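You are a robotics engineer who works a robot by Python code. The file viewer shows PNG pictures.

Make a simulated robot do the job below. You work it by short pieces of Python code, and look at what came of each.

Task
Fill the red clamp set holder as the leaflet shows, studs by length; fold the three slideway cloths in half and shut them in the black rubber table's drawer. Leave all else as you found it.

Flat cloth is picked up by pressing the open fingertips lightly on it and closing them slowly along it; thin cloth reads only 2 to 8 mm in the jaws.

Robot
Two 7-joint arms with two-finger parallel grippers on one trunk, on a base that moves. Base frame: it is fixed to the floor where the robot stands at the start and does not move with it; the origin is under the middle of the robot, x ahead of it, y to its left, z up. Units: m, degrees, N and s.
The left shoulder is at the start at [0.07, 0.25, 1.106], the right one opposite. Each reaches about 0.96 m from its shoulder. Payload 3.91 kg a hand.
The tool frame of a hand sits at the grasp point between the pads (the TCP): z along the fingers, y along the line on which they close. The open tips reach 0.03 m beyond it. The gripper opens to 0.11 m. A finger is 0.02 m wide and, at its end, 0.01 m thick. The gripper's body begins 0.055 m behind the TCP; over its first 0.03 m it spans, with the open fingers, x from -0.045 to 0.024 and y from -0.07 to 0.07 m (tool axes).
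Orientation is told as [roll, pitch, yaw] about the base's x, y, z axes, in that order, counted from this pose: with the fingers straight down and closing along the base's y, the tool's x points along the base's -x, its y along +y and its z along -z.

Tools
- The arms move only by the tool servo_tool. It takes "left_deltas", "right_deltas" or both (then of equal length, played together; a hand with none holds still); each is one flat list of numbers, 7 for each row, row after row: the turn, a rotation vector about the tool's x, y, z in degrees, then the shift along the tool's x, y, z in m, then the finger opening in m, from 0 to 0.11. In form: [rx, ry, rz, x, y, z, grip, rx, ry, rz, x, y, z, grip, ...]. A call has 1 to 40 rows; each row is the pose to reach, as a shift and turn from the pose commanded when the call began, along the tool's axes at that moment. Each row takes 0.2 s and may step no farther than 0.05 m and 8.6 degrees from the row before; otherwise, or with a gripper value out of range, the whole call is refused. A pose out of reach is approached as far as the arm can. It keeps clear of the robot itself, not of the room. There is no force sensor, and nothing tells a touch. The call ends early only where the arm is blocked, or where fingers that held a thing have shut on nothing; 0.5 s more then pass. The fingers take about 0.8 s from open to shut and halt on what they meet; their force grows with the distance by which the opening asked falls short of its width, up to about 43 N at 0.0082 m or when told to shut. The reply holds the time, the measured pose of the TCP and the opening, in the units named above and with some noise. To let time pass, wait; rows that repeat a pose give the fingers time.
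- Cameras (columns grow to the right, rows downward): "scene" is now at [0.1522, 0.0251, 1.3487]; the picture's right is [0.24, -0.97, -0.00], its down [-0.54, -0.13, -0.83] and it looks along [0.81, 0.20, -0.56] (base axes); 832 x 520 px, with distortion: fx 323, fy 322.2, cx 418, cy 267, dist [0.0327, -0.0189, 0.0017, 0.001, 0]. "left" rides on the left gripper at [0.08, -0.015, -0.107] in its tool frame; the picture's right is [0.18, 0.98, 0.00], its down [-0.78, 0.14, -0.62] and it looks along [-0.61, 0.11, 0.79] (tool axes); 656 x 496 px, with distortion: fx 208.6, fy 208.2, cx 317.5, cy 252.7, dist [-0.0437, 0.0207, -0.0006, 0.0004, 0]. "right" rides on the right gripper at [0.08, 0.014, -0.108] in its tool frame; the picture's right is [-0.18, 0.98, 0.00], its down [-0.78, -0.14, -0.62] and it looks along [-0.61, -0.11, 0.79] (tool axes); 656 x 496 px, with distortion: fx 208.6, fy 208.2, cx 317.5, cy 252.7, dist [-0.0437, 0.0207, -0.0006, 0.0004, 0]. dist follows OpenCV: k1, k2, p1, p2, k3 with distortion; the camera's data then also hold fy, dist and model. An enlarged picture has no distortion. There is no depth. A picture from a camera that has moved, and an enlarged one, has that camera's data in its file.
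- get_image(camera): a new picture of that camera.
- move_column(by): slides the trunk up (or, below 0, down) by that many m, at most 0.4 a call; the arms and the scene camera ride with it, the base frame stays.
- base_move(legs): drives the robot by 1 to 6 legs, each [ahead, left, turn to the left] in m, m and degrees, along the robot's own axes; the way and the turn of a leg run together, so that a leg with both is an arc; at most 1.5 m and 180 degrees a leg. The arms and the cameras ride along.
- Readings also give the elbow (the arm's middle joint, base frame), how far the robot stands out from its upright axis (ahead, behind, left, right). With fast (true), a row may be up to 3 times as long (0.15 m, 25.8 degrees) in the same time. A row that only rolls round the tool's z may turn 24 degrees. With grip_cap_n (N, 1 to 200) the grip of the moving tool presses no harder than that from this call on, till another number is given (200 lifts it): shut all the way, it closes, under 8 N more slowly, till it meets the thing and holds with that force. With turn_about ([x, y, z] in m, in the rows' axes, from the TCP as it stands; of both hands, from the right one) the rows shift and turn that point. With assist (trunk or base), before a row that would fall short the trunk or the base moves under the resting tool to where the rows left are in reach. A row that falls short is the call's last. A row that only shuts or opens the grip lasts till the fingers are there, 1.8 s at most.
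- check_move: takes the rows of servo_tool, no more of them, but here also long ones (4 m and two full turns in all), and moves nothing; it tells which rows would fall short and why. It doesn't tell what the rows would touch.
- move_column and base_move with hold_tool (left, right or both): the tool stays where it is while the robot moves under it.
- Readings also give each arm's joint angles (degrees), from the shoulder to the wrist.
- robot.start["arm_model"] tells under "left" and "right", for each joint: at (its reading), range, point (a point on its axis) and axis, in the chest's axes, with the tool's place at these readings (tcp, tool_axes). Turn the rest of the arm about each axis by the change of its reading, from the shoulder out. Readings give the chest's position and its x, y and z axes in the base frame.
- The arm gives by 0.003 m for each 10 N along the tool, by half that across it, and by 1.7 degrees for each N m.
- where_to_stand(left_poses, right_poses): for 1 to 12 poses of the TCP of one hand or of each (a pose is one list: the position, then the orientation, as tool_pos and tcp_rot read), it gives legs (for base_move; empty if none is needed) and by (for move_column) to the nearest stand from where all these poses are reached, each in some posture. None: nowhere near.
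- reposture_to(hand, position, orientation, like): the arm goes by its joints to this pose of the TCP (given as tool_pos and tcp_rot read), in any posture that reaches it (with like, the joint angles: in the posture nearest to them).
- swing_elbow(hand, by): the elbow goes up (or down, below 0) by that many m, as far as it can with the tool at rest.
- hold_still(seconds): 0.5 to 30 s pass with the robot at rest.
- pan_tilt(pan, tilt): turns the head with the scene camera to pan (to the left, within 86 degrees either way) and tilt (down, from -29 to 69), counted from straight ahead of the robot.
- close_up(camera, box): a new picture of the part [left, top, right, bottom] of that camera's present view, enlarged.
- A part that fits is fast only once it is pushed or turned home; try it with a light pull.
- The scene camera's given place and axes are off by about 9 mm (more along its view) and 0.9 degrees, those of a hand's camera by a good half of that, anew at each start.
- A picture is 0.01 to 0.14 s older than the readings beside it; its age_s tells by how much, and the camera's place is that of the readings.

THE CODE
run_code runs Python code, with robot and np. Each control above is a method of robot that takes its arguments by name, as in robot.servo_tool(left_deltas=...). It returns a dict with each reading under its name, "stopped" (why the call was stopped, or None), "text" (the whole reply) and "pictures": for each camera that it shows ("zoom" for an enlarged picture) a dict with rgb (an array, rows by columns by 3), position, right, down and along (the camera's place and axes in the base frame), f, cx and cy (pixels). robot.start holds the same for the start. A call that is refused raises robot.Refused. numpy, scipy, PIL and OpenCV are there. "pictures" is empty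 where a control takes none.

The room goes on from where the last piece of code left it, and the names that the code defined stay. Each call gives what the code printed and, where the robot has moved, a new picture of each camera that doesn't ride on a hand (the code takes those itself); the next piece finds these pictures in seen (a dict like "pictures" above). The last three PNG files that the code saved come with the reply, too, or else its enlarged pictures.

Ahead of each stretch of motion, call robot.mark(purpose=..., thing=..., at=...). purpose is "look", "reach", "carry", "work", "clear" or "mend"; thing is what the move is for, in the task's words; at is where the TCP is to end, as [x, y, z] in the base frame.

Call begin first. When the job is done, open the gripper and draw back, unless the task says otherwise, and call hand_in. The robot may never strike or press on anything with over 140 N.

Request:
begin()

```text
The code runs in /workdir/runs/start0.
time_s: 0.0
left_tool_pos: [0.5704, 0.3515, 0.9726]
left_tcp_rot: [-0.1, -0.2, 0.1]
left_grip_width: 0.1101
left_joint angles: [91.4, 60.4, -82.9, 103.5, 92.4, -97.6, 43.4]
left_elbow: [0.2849, 0.588, 1.114]
right_tool_pos: [0.6631, -0.1563, 0.964]
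right_tcp_rot: [0.0, 0.2, 0.1]
right_grip_width: 0.1101
right_joint angles: [83.9, 29.9, -72.9, 84.3, -96.9, 103.3, -127.2]
right_elbow: [0.425, -0.4322, 1.0739]
trunk travel left (down, up): [-0.541, 0.399]
robot x, y, heading: [0.0013, -0.0001, -0.0]
stands out: [0.72, 0.29, 0.66, 0.52]
chest position: [0.0048, 0.0006, 1.1055]
chest axes: [[1.0, 0.0001, -0.0042], [-0.0001, 1.0, -0.0008], [0.0042, 0.0008, 1.0]]
head pan, tilt: [14.0, 33.7]
at 0 s; pictures: scene
```

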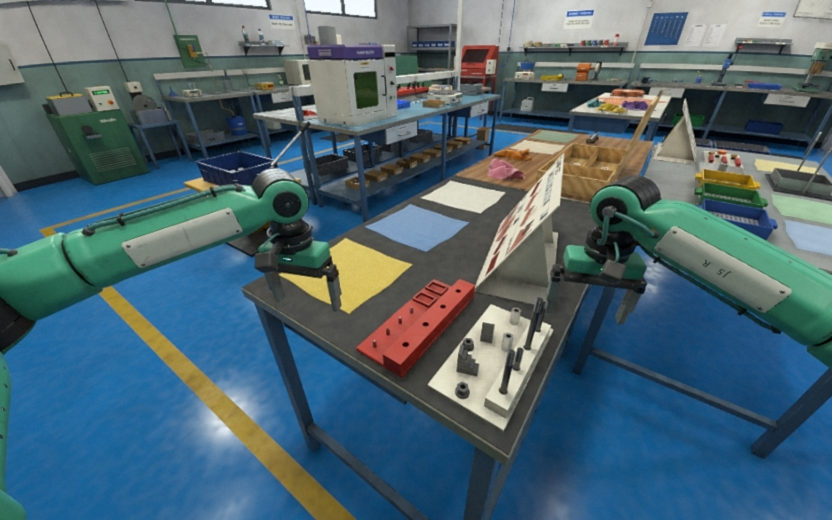

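```python
import json
from PIL import Image
print(robot.start.keys())
for k,v in robot.start.items():
    if k not in ('pictures','text'): print(k, v)
p=robot.start['pictures']['scene']
print({k:v for k,v in p.items() if k!='rgb'})
r=robot.close_up(camera='scene', box=[340,260,580,440])
print(r['text']); print({k:v for k,v in r['pictures']['zoom'].items() if k!='rgb'}, r['pictures']['zoom']['rgb'].shape)
r=robot.close_up(camera='scene', box=[450,140,610,310])
r=robot.close_up(camera='scene', box=[230,150,520,400])
```

```text
dict_keys(['stopped', 'text', 'time_s', 'left_tool_pos', 'left_tcp_rot', 'left_grip_width', 'left_joint angles', 'left_elbow', 'right_tool_pos', 'right_tcp_rot', 'right_grip_width', 'right_joint angles', 'right_elbow', 'trunk travel left (down, up)', 'robot x, y, heading', 'stands out', 'chest position', 'chest axes', 'head pan, tilt', 'pictures', 'arm_model'])
stopped None
time_s 0.0
left_tool_pos [0.5704, 0.3515, 0.9726]
left_tcp_rot [-0.1, -0.2, 0.1]
left_grip_width 0.1101
left_joint angles [91.4, 60.4, -82.9, 103.5, 92.4, -97.6, 43.4]
left_elbow [0.2849, 0.588, 1.114]
right_tool_pos [0.6631, -0.1563, 0.964]
right_tcp_rot [0.0, 0.2, 0.1]
right_grip_width 0.1101
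right_joint angles [83.9, 29.9, -72.9, 84.3, -96.9, 103.3, -127.2]
right_elbow [0.425, -0.4322, 1.0739]
trunk travel left (down, up) [-0.541, 0.399]
robot x, y, heading [0.0013, -0.0001, -0.0]
stands out [0.72, 0.29, 0.66, 0.52]
chest position [0.0048, 0.0006, 1.1055]
chest axes [[1.0, 0.0001, -0.0042], [-0.0001, 1.0, -0.0008], [0.0042, 0.0008, 1.0]]
head pan, tilt [14.0, 33.7]
arm_model {'left': {'at': [91.38, 60.37, -82.85, 103.5, 92.37, -97.6, 43.44], 'range': [[-66.0, 170.0], [-23.0, 147.0], [-147.0, 147.0], [2.0, 144.0], [-164.0, 164.0], [-115.0, 115.0], [-172.0, 172.0]], 'point': [[0.0653, 0.1736, 0.0007], [0.0653, 0.2492, 0.0008], [0.1246, 0.3535, 0.0026], [0.2802, 0.5871, 0.0096], [0.379, 0.5212, 0.0273], [0.56, 0.3501, 0.0627], [0.5607, 0.3501, 0.0077]], 'axis': [[0.0, -1.0, -0.0008], [-0.0282, -0.0008, 0.9996], [-0.4941, -0.8693, -0.0146], [0.1362, -0.0608, -0.9888], [-0.7196, 0.6799, -0.1409], [-0.686, -0.7276, -0.0078], [-0.0117, 0.0003, 0.9999]], 'slides': [False, False, False, False, False, False, False], 'tcp': [0.5623, 0.35, -0.1273], 'tool_axes': [[-0.9999, -0.0021, -0.0117], [-0.0021, 1.0, -0.0003], [0.0117, -0.0003, -0.9999]]}, 'right': {'at': [83.87, 29.85, -72.88, 84.27, -96.87, 103.26, -127.24], 'range': [[-66.0, 170.0], [-23.0, 147.0], [-147.0, 147.0], [2.0, 144.0], [-164.0, 164.0], [-115.0, 115.0], [-172.0, 172.0]], 'point': [[0.0653, -0.1752, 0.0005], [0.0653, -0.2508, 0.0004], [0.1689, -0.3106, -0.0103], [0.4205, -0.4333, -0.0305], [0.5062, -0.3532, -0.005], [0.6538, -0.1582, 0.054], [0.6541, -0.1581, -0.001]], 'axis': [[0.0, -1.0, -0.0008], [-0.1027, 0.0008, -0.9947], [0.8627, -0.4977, -0.0894], [-0.0476, -0.256, 0.9655], [0.587, 0.7749, 0.2345], [-0.7967, 0.6044, -0.0029], [0.0054, 0.0024, -1.0]], 'slides': [False, False, False, False, False,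 False, False], 'tcp': [0.6549, -0.1577, -0.136], 'tool_axes': [[-1.0, -0.0011, -0.0054], [-0.0011, 1.0, 0.0024], [0.0054, 0.0024, -1.0]]}}
{'position': array([0.1522, 0.0251, 1.3487]), 'right': array([ 2.420e-01, -9.703e-01, -3.000e-04]), 'down': array([-0.5415, -0.1348, -0.8299]), 'along': array([ 0.8052,  0.2009, -0.558 ]), 'f': 323.0, 'cx': 418.0, 'cy': 267.0, 'fy': 322.2, 'dist': array([ 0.0327, -0.0189,  0.0017,  0.001 ,  0.    ]), 'model': 'radial', 'age_s': 0.018}
2.90 times; it has an f, cx and cy of its own
{'position': array([0.1522, 0.0251, 1.3487]), 'right': array([ 2.420e-01, -9.703e-01, -3.000e-04]), 'down': array([-0.5415, -0.1348, -0.8299]), 'along': array([ 0.8052,  0.2009, -0.558 ]), 'f': 937.4, 'cx': 295.8, 'cy': 20.5, 'age_s': 0.018} (518, 832, 3)
at 0 s; pictures: 002_zoom.png, 003_zoom.png, 004_zoom.png
```

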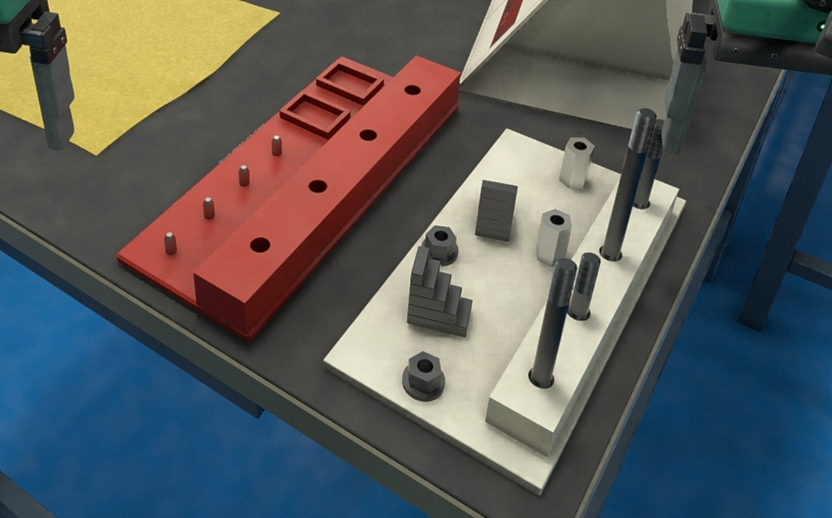

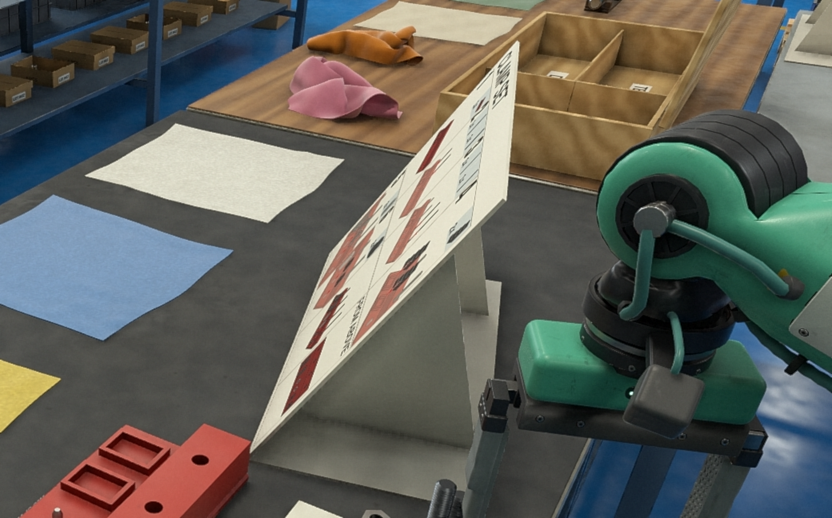

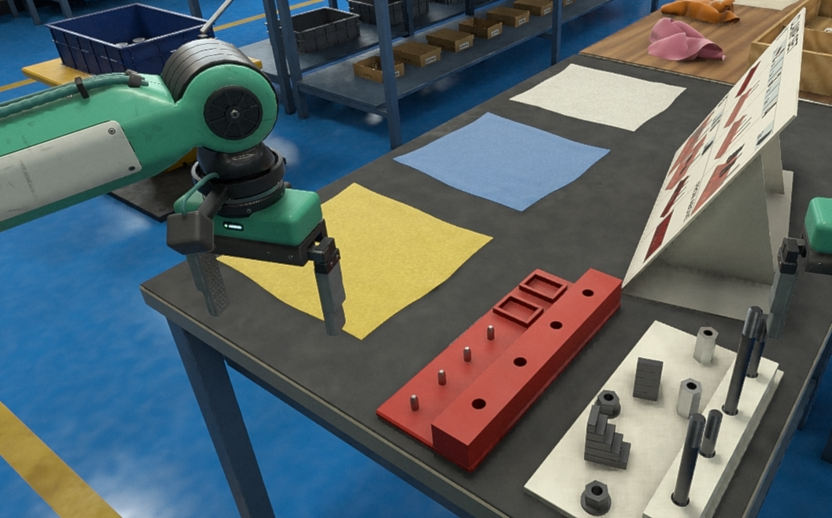

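```python
import cv2
from scipy.spatial.transform import Rotation as Rot
np.set_printoptions(precision=4, suppress=True, linewidth=160)
def camR(p): return np.stack([p['right'],p['down'],p['along']],axis=1)
def Kof(p): return np.array([[p['f'],0,p['cx']],[0,p.get('fy',p['f']),p['cy']],[0,0,1.]])
def Dof(p): return np.array(p.get('dist',np.zeros(5)),float)
def ray(p,uv):
    n=cv2.undistortPointsIter(np.array([[uv]],float),Kof(p),Dof(p),None,None,(3,100,1e-9))[0,0]
    d=camR(p)@np.array([n[0],n[1],1.]); return np.array(p['position'],float), d/np.linalg.norm(d)
def onz(p,uv,z):
    o,d=ray(p,uv); return o+d*(z-o[2])/d[2]
def proj(p,X):
    X=np.atleast_2d(np.array(X,float)); Xc=(X-p['position'])@camR(p)
    uv,_=cv2.projectPoints(Xc,np.zeros(3),np.zeros(3),Kof(p),Dof(p)); return uv[:,0]
def tri(obs):
    A=np.zeros((3,3)); b=np.zeros(3); rs=[]
    for p,uv in obs:
        o,d=ray(p,uv); M=np.eye(3)-np.outer(d,d); A+=M; b+=M@o; rs.append((o,M))
    X=np.linalg.solve(A,b); return X,[round(float(np.linalg.norm(M@(X-o))),4) for o,M in rs]
def save(p,name,s=1):
    im=Image.fromarray(p['rgb'] if isinstance(p,dict) else p)
    if s!=1: im=im.resize((int(im.width*s),int(im.height*s)),Image.LANCZOS)
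    im.save(name)
def img(cam): return robot.get_image(camera=cam)['pictures'][cam]
def zoom(cam,box): return robot.close_up(camera=cam,box=[int(b) for b in box])['pictures']['zoom']
S0=robot.start['pictures']['scene']
L0=img('left'); R0=img('right')
save(L0,'L0.png',1.5); save(R0,'R0.png',1.5)
for q in (L0,R0): print({k:v for k,v in q.items() if k!='rgb'})
```

```text
{'position': array([0.4901, 0.3369, 1.0794]), 'right': array([-0.1804,  0.9836, -0.0016]), 'down': array([0.7741, 0.143 , 0.6166]), 'along': array([ 0.6067,  0.11  , -0.7872]), 'f': 208.6, 'cx': 317.5, 'cy': 252.7, 'fy': 208.2, 'dist': array([-0.0437,  0.0207, -0.0006,  0.0004,  0.    ]), 'model': 'radial', 'age_s': 0.019}
{'position': array([ 0.5829, -0.1423,  1.0721]), 'right': array([0.1773, 0.9842, 0.0008]), 'down': array([ 0.7783, -0.1407,  0.6118]), 'along': array([ 0.6023, -0.1078, -0.7909]), 'f': 208.6, 'cx': 317.5, 'cy': 252.7, 'fy': 208.2, 'dist': array([-0.0437,  0.0207, -0.0006,  0.0004,  0.    ]), 'model': 'radial', 'age_s': 0.02}
at 0 s; pictures: L0.png, R0.png
```

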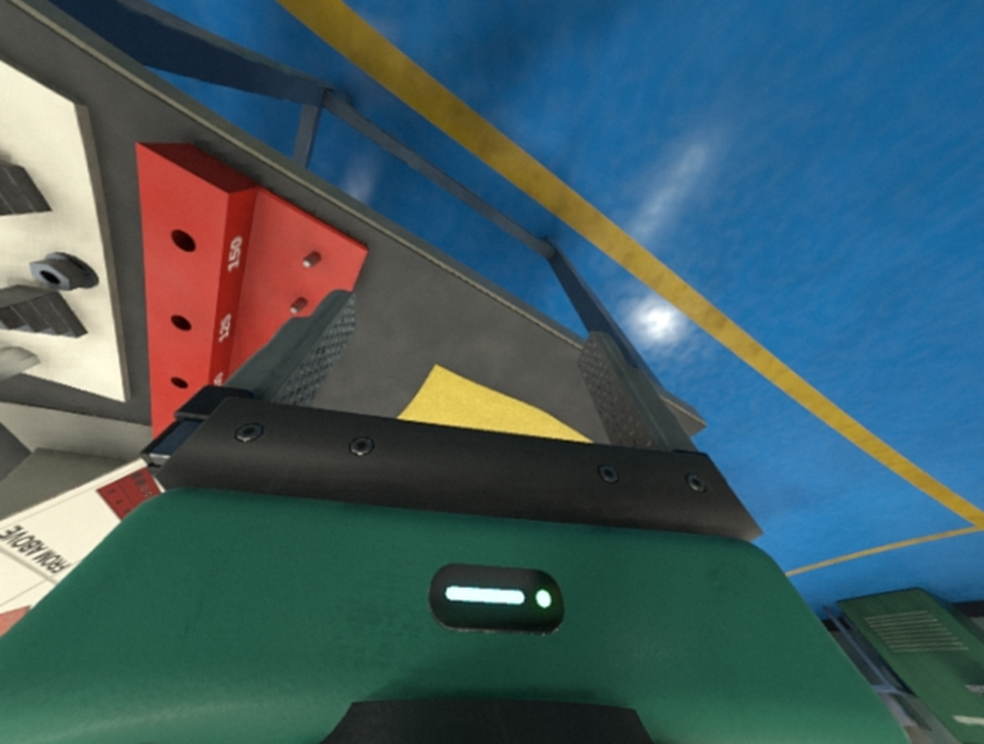

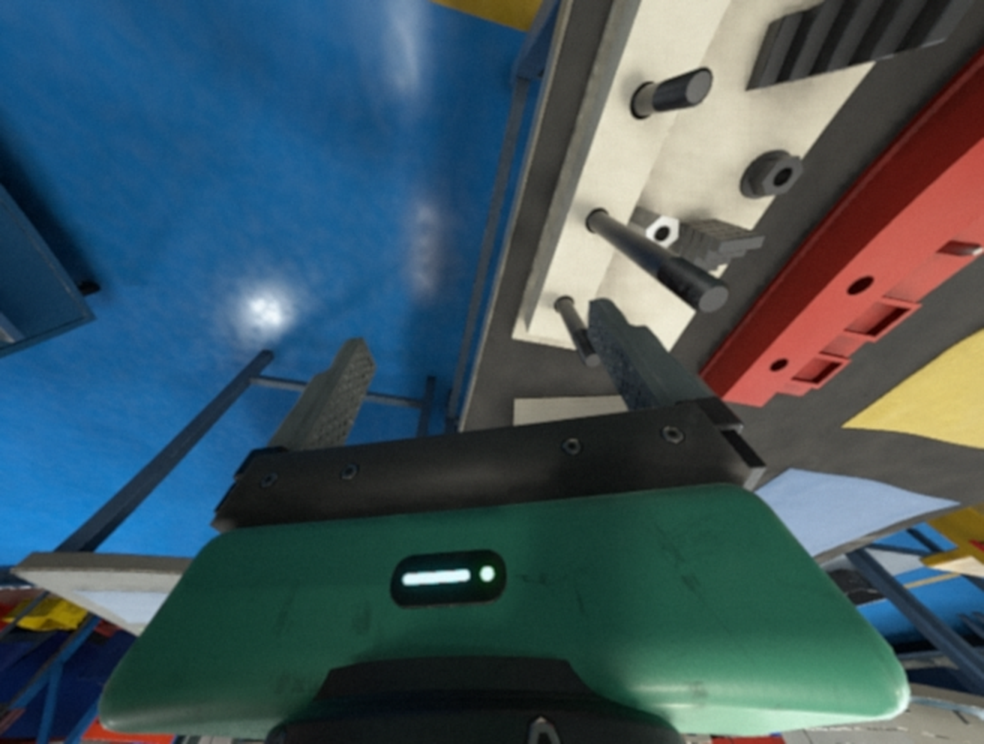

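```python
Z1=zoom('scene',[340,260,580,440])
f=lambda u,v,s=1.5:((u+.5)/s-.5,(v+.5)/s-.5)
print('hole1',tri([(Z1,(260,245)),(L0,f(183,240))]))
print('hole2',tri([(Z1,(317.5,186)),(L0,f(181.5,323))]))
print('hole3',tri([(Z1,(368,135)),(L0,f(179.5,382)),(R0,f(860,286))]))
print('hole4',tri([(Z1,(412.5,90.5)),(R0,f(779,364))]))
print('ycorner',tri([(Z1,(96,155)),(L0,f(436,365))]))
print('ycorner2',tri([(Z1,(279,13)),(R0,f(844,427))]))
print('basecorner',tri([(Z1,(118,257)),(L0,f(367,246))]))
print('studtop',tri([(Z1,(646,112)),(R0,f(713,296))]))
print('studtop',tri([(Z1,(590,256)),(R0,f(697,87))]))
print('studtop',tri([(Z1,(659,123)),(R0,f(592,360))]))
print('flange nut',tri([(Z1,(441,235.5)),(R0,f(783,176)),(L0,f(47,278))]))
print('coupling nut',tri([(Z1,(557,219.5)),(R0,f(661,233))]))
```

```text
hole1 (array([0.5762, 0.1564, 0.8661]), [0.0007, 0.0007])
hole2 (array([0.6419, 0.1311, 0.866 ]), [0.0002, 0.0002])
hole3 (array([0.7077, 0.1048, 0.8648]), [0.0009, 0.0006, 0.0006])
hole4 (array([0.7713, 0.0795, 0.8645]), [0.0011, 0.0011])
ycorner (array([0.6807, 0.3291, 0.8188]), [0.0004, 0.0004])
ycorner2 (array([0.9194, 0.2342, 0.823 ]), [0.0003, 0.0003])
basecorner (array([0.5724, 0.2639, 0.828 ]), [0.0022, 0.0022])
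studtop (array([ 0.6343, -0.0757,  0.9815]), [0.0015, 0.0015])
studtop (array([ 0.5815, -0.0542,  0.907 ]), [0.0001, 0.0001])
studtop (array([ 0.688 , -0.0968,  0.9333]), [0.0013, 0.0013])
flange nut (array([0.6309, 0.0373, 0.8506]), [0.0009, 0.001, 0.0009])
coupling nut (array([ 0.6464, -0.0391,  0.8695]), [0.0003, 0.0003])
at 0 s; pictures: 007_zoom.png
```

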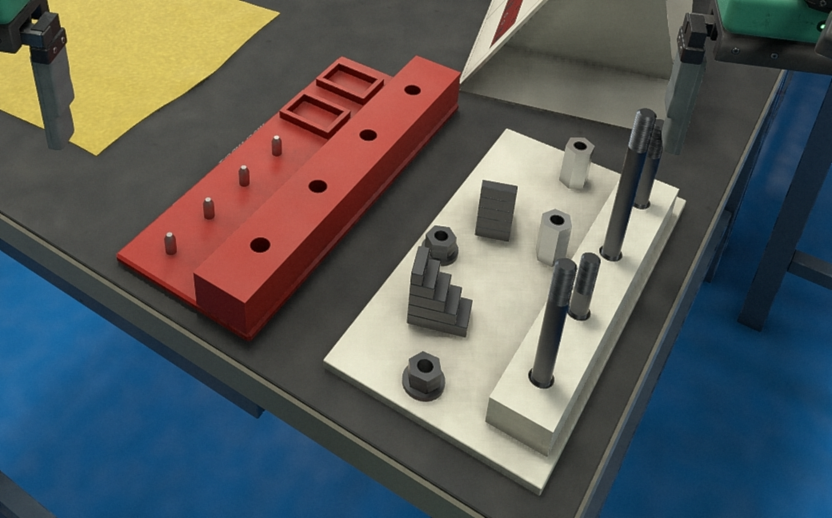

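```python
ZT=0.82
for n,uv in dict(cornerL=(243,288),cornerR=(511,458),farL=(445,180),farR=(600,205),y1=(346,238),y2=(412,264),y3=(349,314),b1=(409,205),b2=(470,223),b3=(426,251),b4=(365,227),w1=(452,181),w2=(505,193),w3=(480,213),w4=(421,198),leaf=(476,291),leafR=(548,308)).items():
    print(n,onz(S0,uv,ZT))
def topview(p,z,x0,x1,y0,y1,res=0.002,T=None):
    xs=np.arange(x1,x0,-res); ys=np.arange(y1,y0,-res)
    X,Y=np.meshgrid(xs,ys,indexing='ij')
    P=np.stack([X,Y,np.full_like(X,z)],-1).reshape(-1,3)
    if T is not None: P=P@T[:3,:3].T+T[:3,3]
    uv=proj(p,P).reshape(X.shape+(2,)).astype(np.float32)
    front=((P-p['position'])@p['along']).reshape(X.shape)>0.01
    o=cv2.remap(p['rgb'],uv[...,0],uv[...,1],cv2.INTER_CUBIC); o[~front]=0
    return o
save(topview(S0,ZT,0.2,2.2,-0.9,0.9),'top.png')
Zl=zoom('scene',[470,150,575,300])
```

```text
cornerL [0.706  0.6432 0.82  ]
cornerR [ 0.4347 -0.0526  0.82  ]
farL [1.6889 0.2725 0.82  ]
farR [ 1.5335 -0.3912  0.82  ]
y1 [1.0275 0.4946 0.82  ]
y2 [0.9264 0.2367 0.82  ]
y3 [0.6779 0.3275 0.82  ]
b1 [1.3503 0.3621 0.82  ]
b2 [1.2434 0.1004 0.82  ]
b3 [1.0096 0.2129 0.82  ]
b4 [1.12  0.463 0.82 ]
w1 [1.6826 0.237  0.82  ]
w2 [ 1.5806 -0.0159  0.82  ]
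w3 [1.3407 0.0726 0.82  ]
w4 [1.4357 0.332  0.82  ]
leaf [0.8418 0.0396 0.82  ]
leafR [ 0.8172 -0.1376  0.82  ]
at 0 s; pictures: top.png
```

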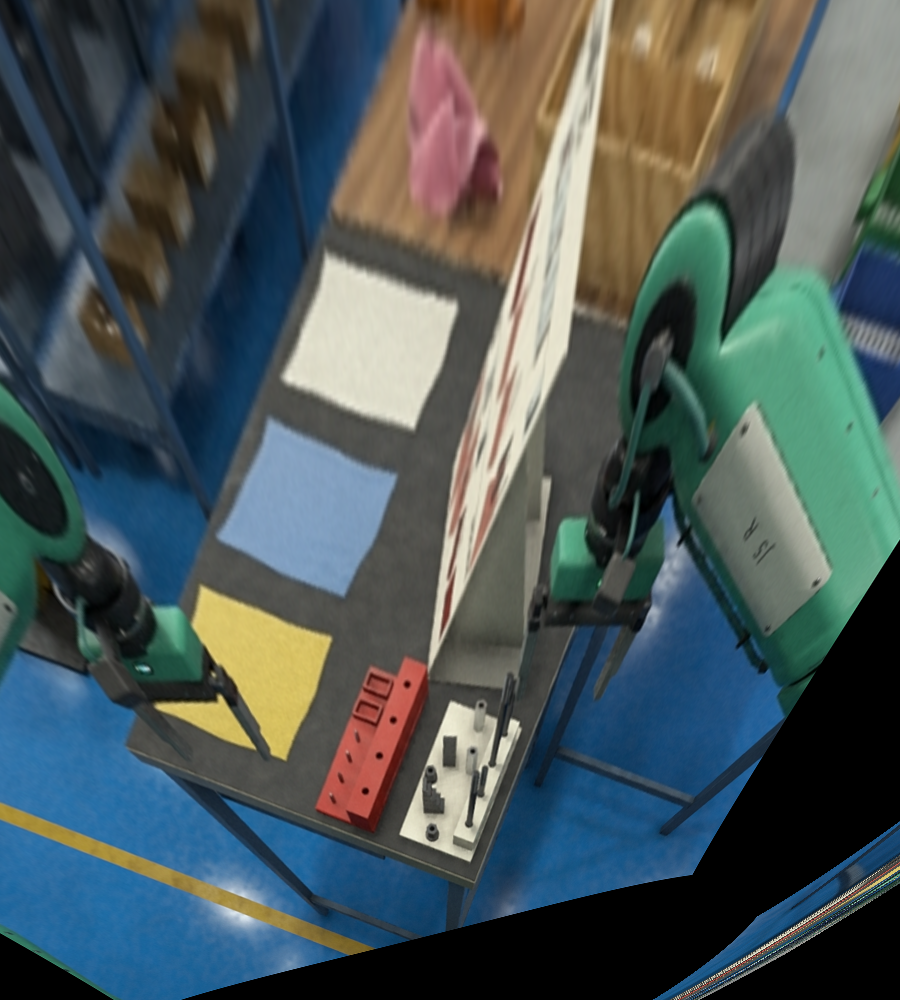

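```python
Za=zoom('scene',[465,150,603,236]); Zb=zoom('scene',[455,212,593,298])
print({k:v for k,v in Za.items() if k!='rgb'},Za['rgb'].shape)
```

```text
{'position': array([0.1522, 0.0251, 1.3487]), 'right': array([ 0.242 , -0.9703, -0.0003]), 'down': array([-0.5415, -0.1348, -0.8299]), 'along': array([ 0.8052,  0.2009, -0.558 ]), 'f': 1948.2, 'cx': -277.6, 'cy': 705.2, 'age_s': 0.018} (518, 832, 3)
at 0 s; pictures: 009_zoom.png, 010_zoom.png
```

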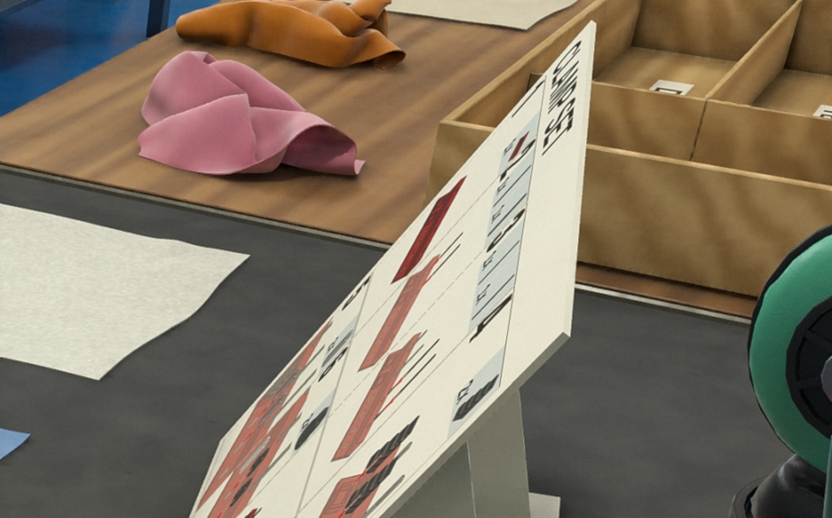

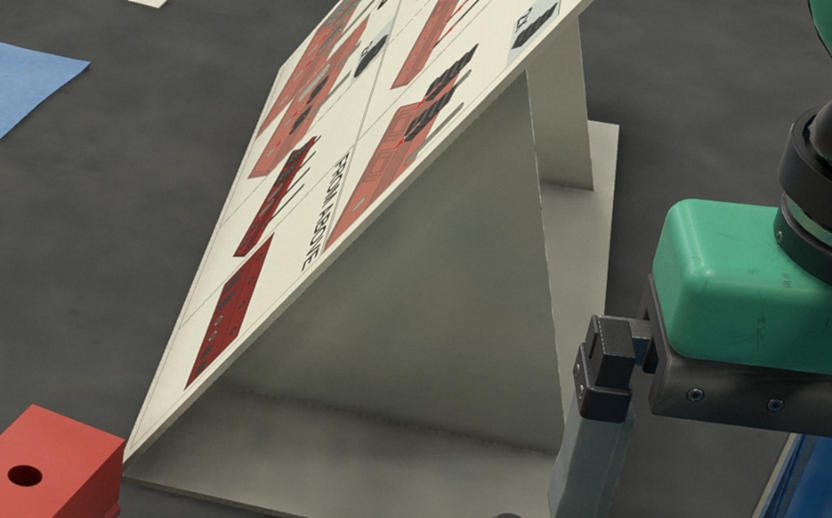

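```python
def hom(pa,pb): return Kof(pb)@camR(pb).T@camR(pa)@np.linalg.inv(Kof(pa))
def app(H,uv): q=H@np.array([uv[0],uv[1],1.]); return q[:2]/q[2]
Hba=hom(Zb,Za)
TL=(591,20); TR=(565,333); BL=(220,440); BR=app(Hba,(122,459))
W,Hh=1400,1000
Hr=cv2.getPerspectiveTransform(np.float32([TL,TR,BR,BL]),np.float32([[0,0],[W,0],[W,Hh],[0,Hh]]))
a=cv2.warpPerspective(Za['rgb'],Hr,(W,Hh),flags=cv2.INTER_CUBIC)
b=cv2.warpPerspective(Zb['rgb'],Hr@Hba,(W,Hh),flags=cv2.INTER_CUBIC)
m=cv2.erode(cv2.warpPerspective(np.full(Za['rgb'].shape[:2],255,np.uint8),Hr,(W,Hh)),np.ones((9,9),np.uint8))>250
b[m]=a[m]; save(b,'leaf.png')
```

```text
at 0 s; pictures: leaf.png
```

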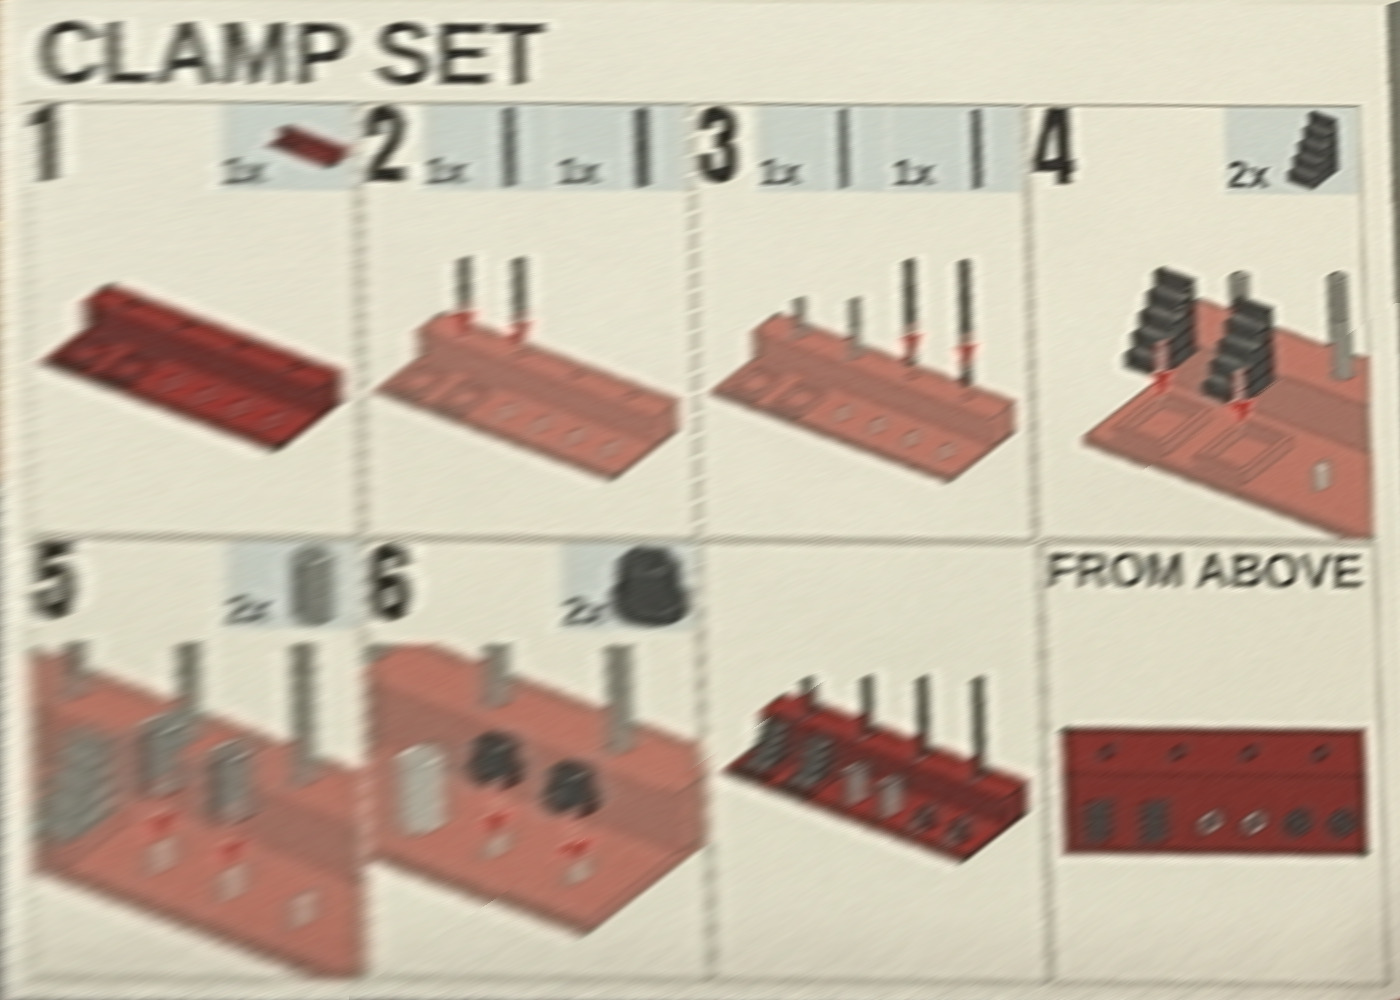

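```python
A1=zoom('scene',[345,300,484,387]); A2=zoom('scene',[375,265,514,352]); A3=zoom('scene',[425,295,564,382]); A4=zoom('scene',[415,345,554,432])
save(A1,'A1.png',1.5); save(A3,'A3.png',1.5); save(A2,'A2.png',1.5)
```

```text
at 0 s; pictures: A1.png, A3.png, A2.png
```

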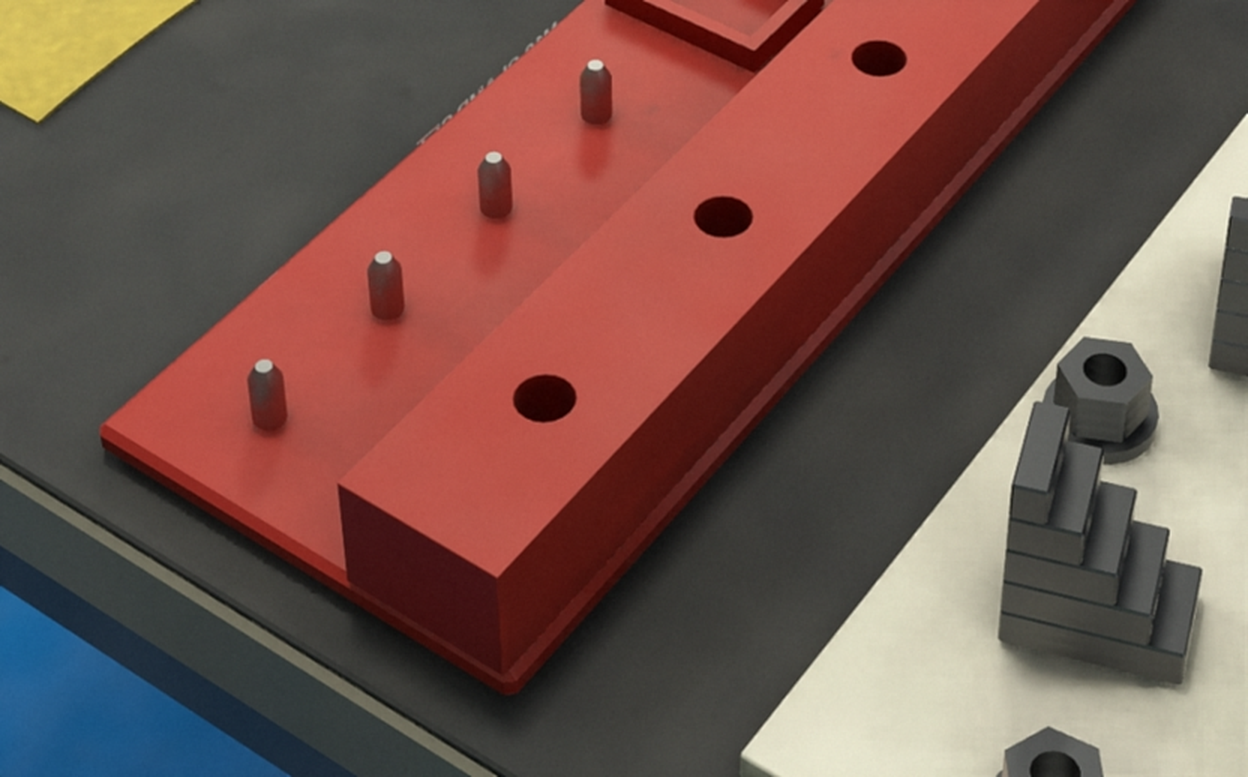

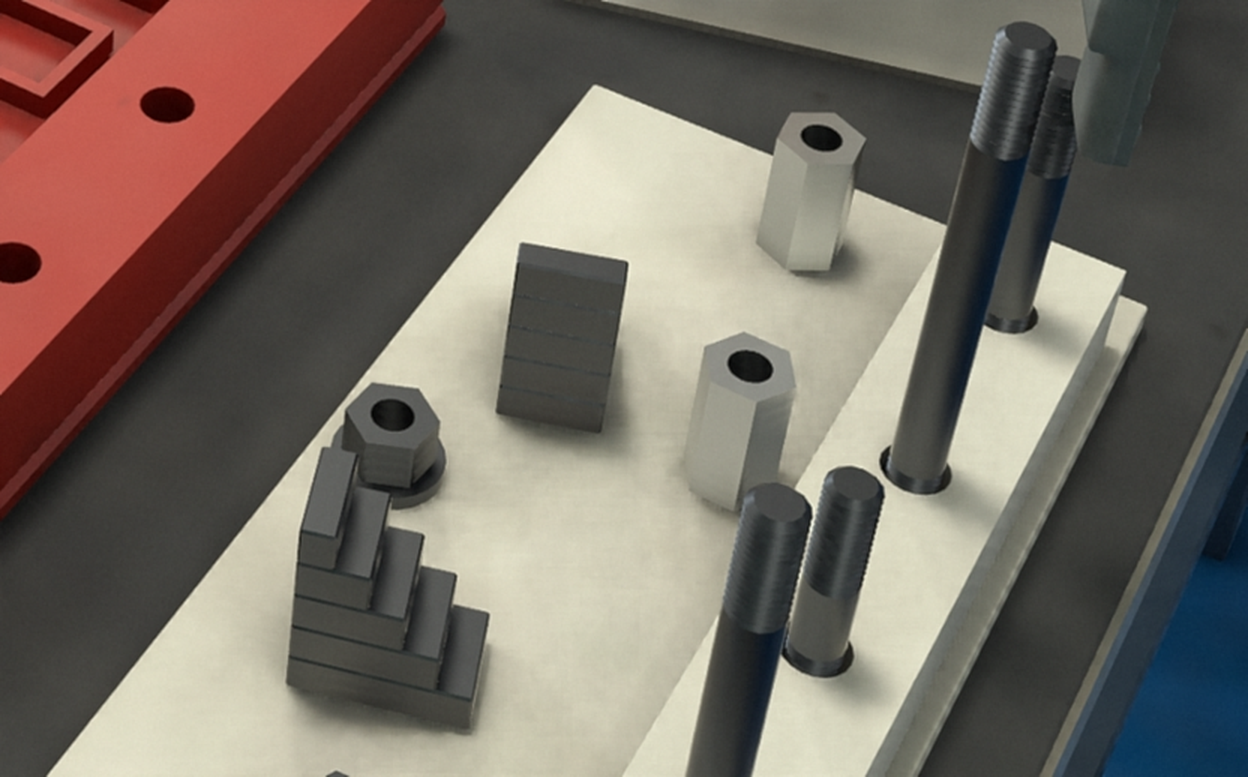

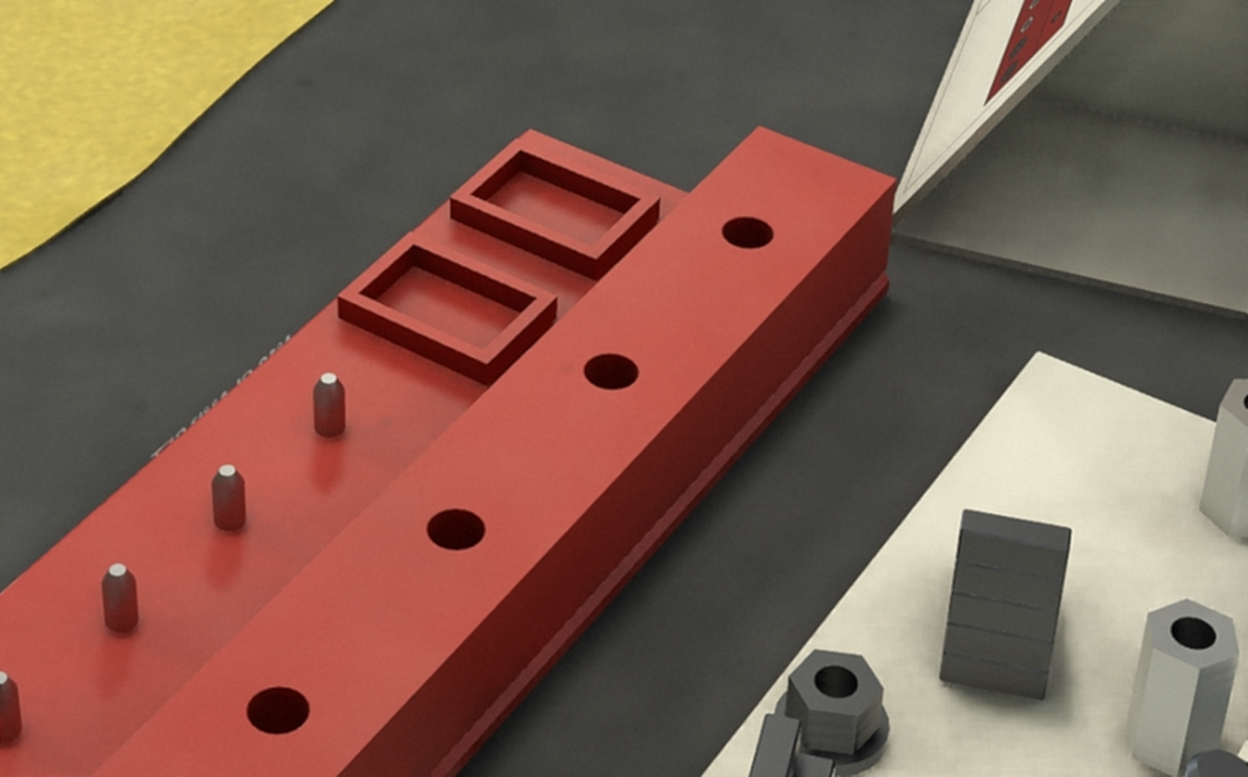

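```python
save(A4,'A4.png',1.5)
B1=zoom('right',[370,0,656,216]); B2=zoom('left',[0,80,260,280])
save(B1,'B1.png',1.5); save(B2,'B2.png',1.5)
print(B1['rgb'].shape,B1['f'],B2['f'])
```

```text
(502, 656, 3) 472.5 511.1
at 0 s; pictures: A4.png, B1.png, B2.png
```

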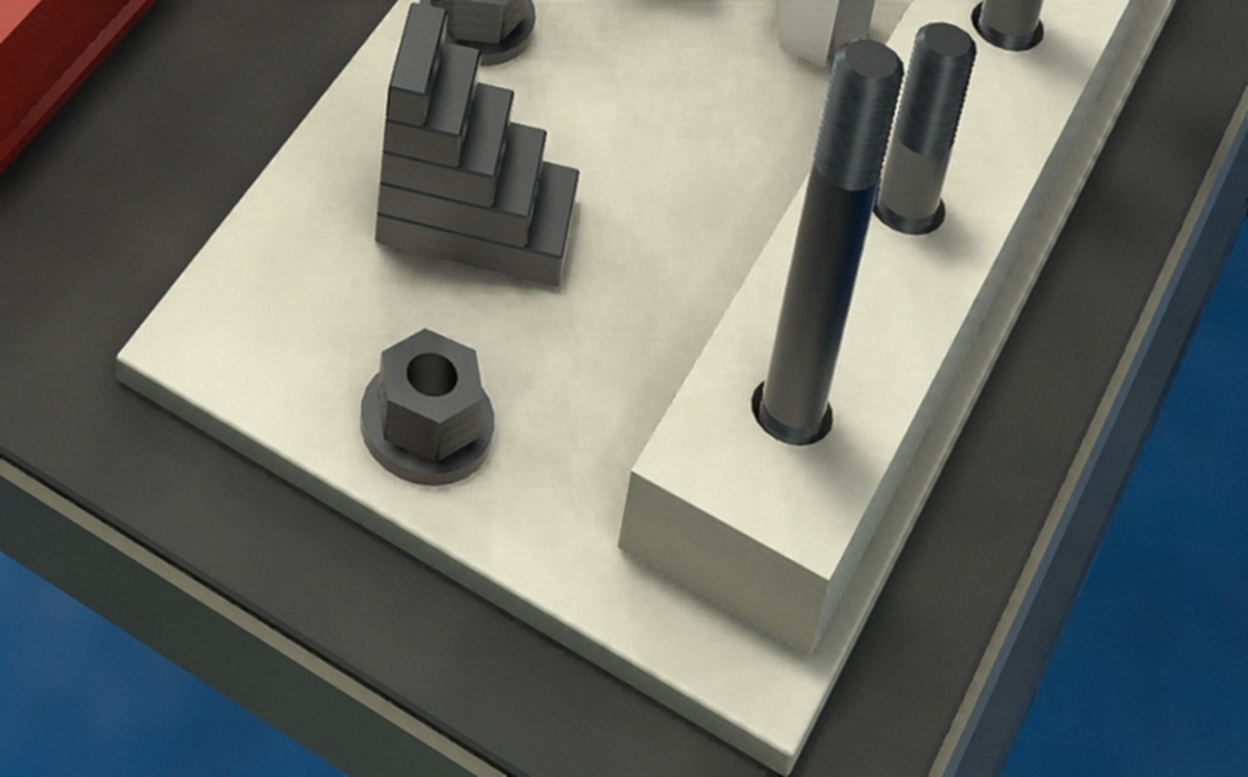

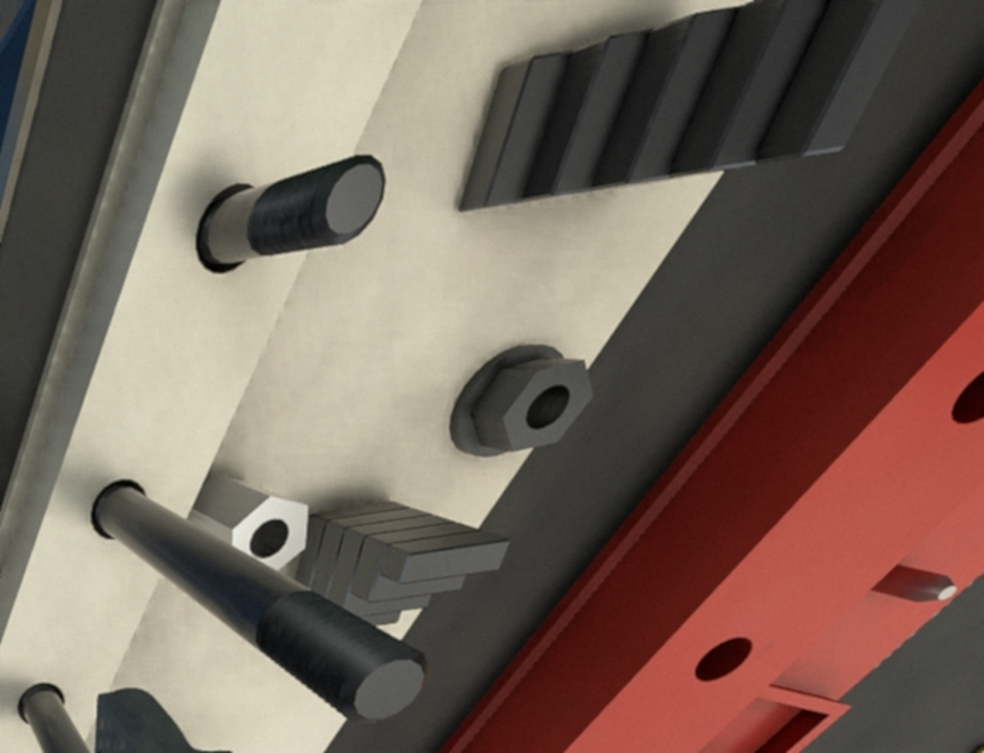

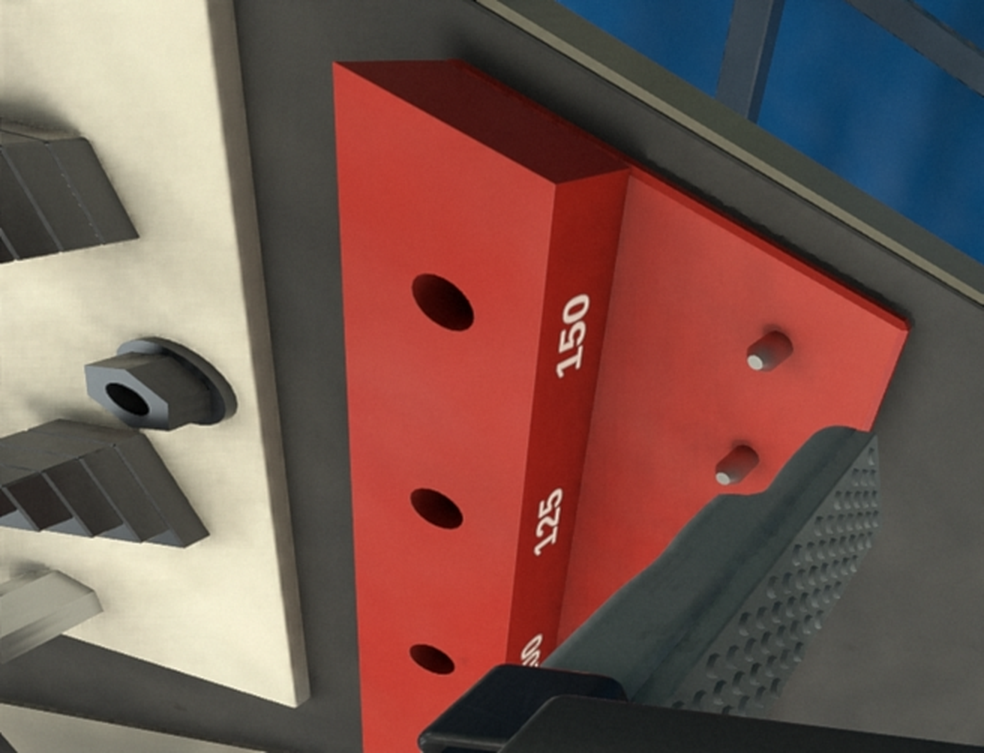

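```python
R0m=np.diag([-1.,1,-1])
def Rof(rpy): return Rot.from_euler('xyz',rpy,degrees=True).as_matrix()@R0m
def rpyof(R): return Rot.from_matrix(R@R0m.T).as_euler('xyz',degrees=True)
last={}
def upd(r):
    for k,v in r.items():
        if k not in('pictures','text'): last[k]=v
    return r
upd(robot.start)
def pose(h,r=None):
    r=r or last; return np.array(r[h+'_tool_pos']),Rof(r[h+'_tcp_rot'])
def brief(r,hs=('left',)):
    s='t=%.1f stopped=%s'%(r['time_s'],r['stopped'])
    for h in hs: s+=' | %s %s %s g=%.4f j=%s elb=%s'%(h,r[h+'_tool_pos'],r[h+'_tcp_rot'],r[h+'_grip_width'],r[h+'_joint angles'],r[h+'_elbow'])
    print(s)
r=robot.get_image(camera='left'); print(r.keys()); print(r['text'])
robot.mark(purpose='reach',thing='studs in the parts tray',at=[0.659,0.12,0.973])
r=upd(robot.base_move(legs=[[0,0,-21.3]])); print(r['text'])
```

```text
dict_keys(['stopped', 'text', 'taken', 'pictures'])
taken
time_s: 1.8
left_tool_pos: [0.6594, 0.12, 0.9728]
left_tcp_rot: [-0.1, -0.1, -21.2]
left_grip_width: 0.1101
left_joint angles: [91.4, 60.3, -82.8, 103.4, 92.4, -97.6, 43.4]
left_elbow: [0.479, 0.4441, 1.114]
right_tool_pos: [0.5607, -0.3865, 0.9637]
right_tcp_rot: [0.0, 0.2, -21.2]
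right_grip_width: 0.1101
right_joint angles: [83.9, 29.8, -72.9, 84.3, -96.8, 103.3, -127.2]
right_elbow: [0.2391, -0.557, 1.0741]
trunk travel left (down, up): [-0.541, 0.399]
robot x, y, heading: [-0.0005, 0.0002, -21.3]
stands out: [0.72, 0.29, 0.66, 0.52]
chest position: [0.0046, -0.0011, 1.1056]
chest axes: [[0.9316, -0.3634, -0.0043], [0.3634, 0.9316, -0.0005], [0.0042, -0.0011, 1.0]]
head pan, tilt: [14.0, 33.7]
at 2 s; pictures: scene
```

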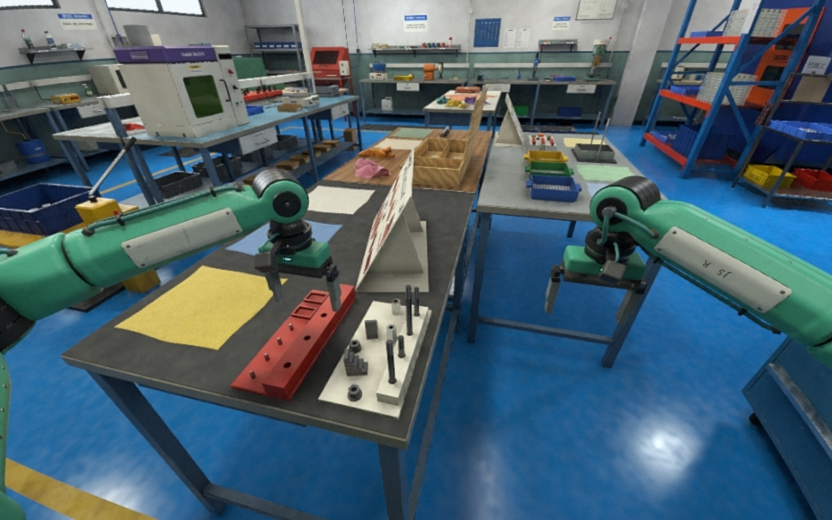

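```python
S1=seen['scene']; L1=img('left'); P1=pose('left')
save(L1,'L1.png',1.5)
C1=zoom('left',[200,20,460,216]); C2=zoom('left',[200,130,460,326]); 
save(C1,'C1.png',1.5); save(C2,'C2.png',1.5)
print({k:v for k,v in L1.items() if k!='rgb'})
```

```text
{'position': array([0.5796, 0.1355, 1.0796]), 'right': array([ 0.1893,  0.9819, -0.0024]), 'down': array([ 0.7741, -0.1478,  0.6156]), 'along': array([ 0.6042, -0.1184, -0.788 ]), 'f': 208.6, 'cx': 317.5, 'cy': 252.7, 'fy': 208.2, 'dist': array([-0.0437,  0.0207, -0.0006,  0.0004,  0.    ]), 'model': 'radial', 'age_s': 0.02}
at 2 s; pictures: L1.png, C1.png, C2.png
```

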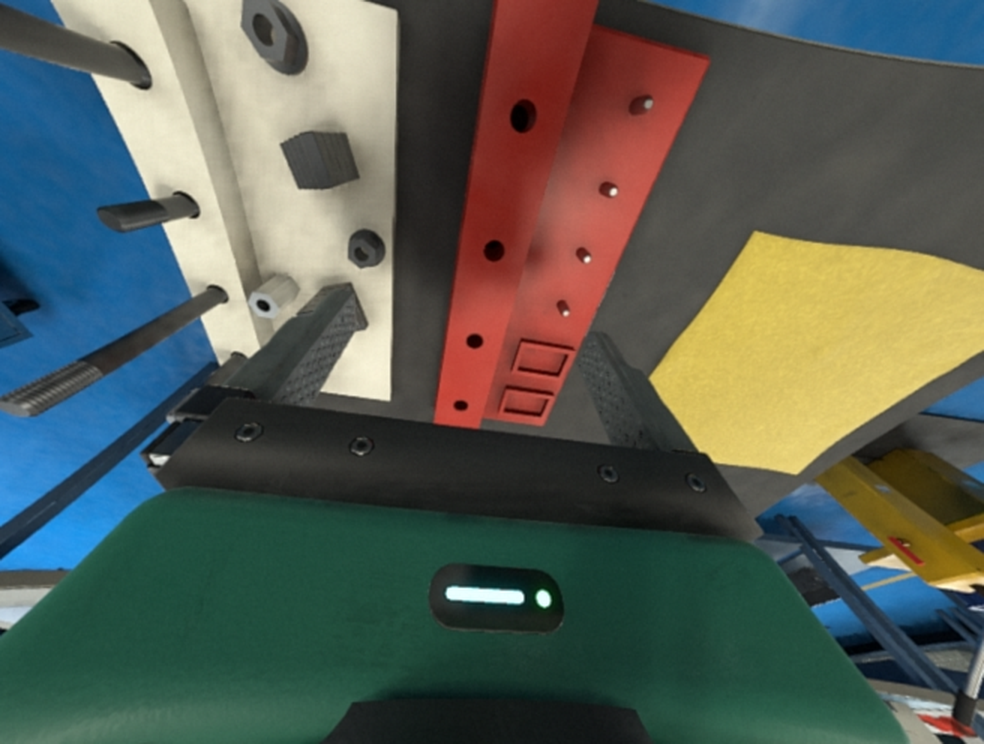

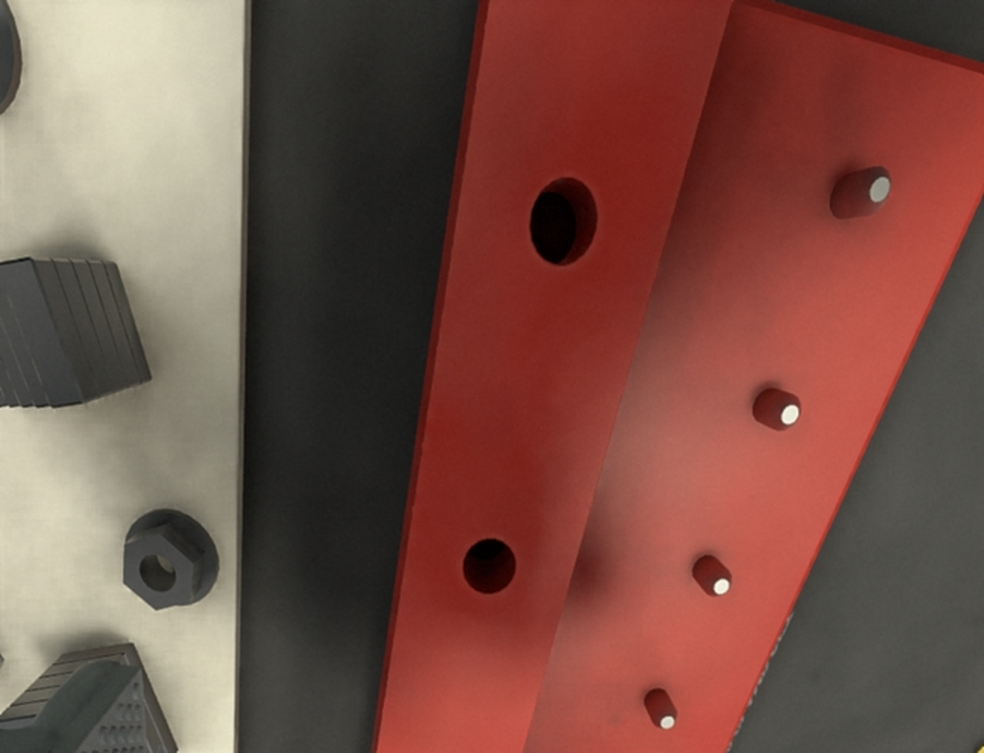

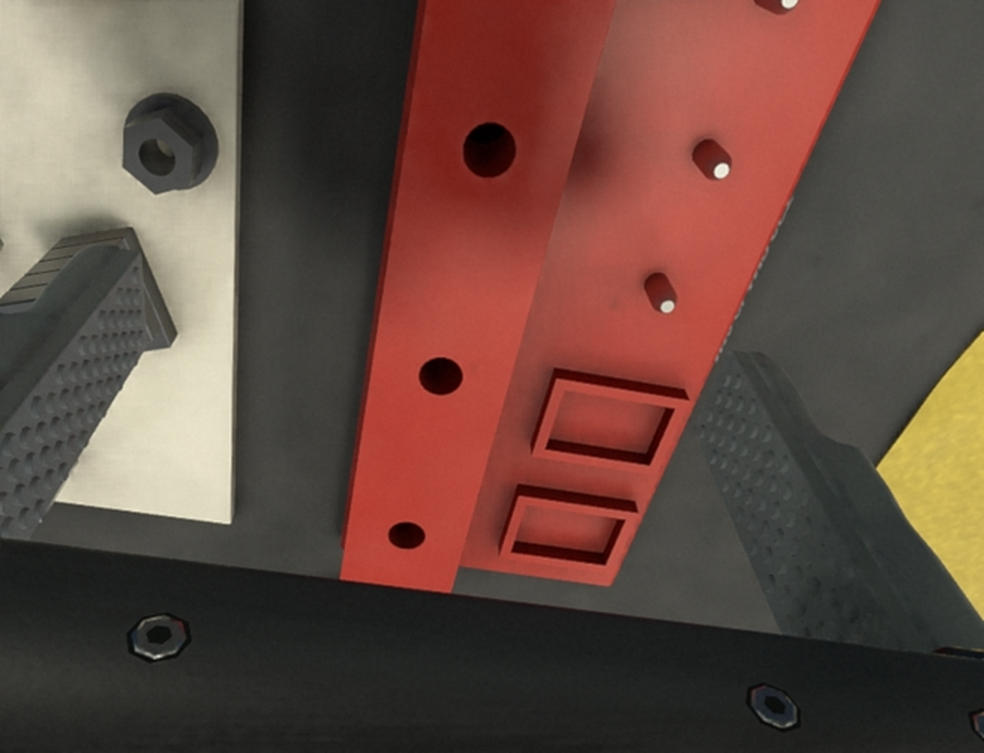

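```python
C3=zoom('left',[0,0,290,290]); save(C3,'C3.png',1.5)
D1=zoom('scene',[225,275,375,400]); save(D1,'D1.png',1.5)
D2=zoom('scene',[310,280,440,415]); save(D2,'D2.png',1.5)
print(C3['rgb'].shape,D1['rgb'].shape,D2['rgb'].shape)
```

```text
(502, 656, 3) (518, 832, 3) (518, 832, 3)
at 2 s; pictures: C3.png, D1.png, D2.png
```

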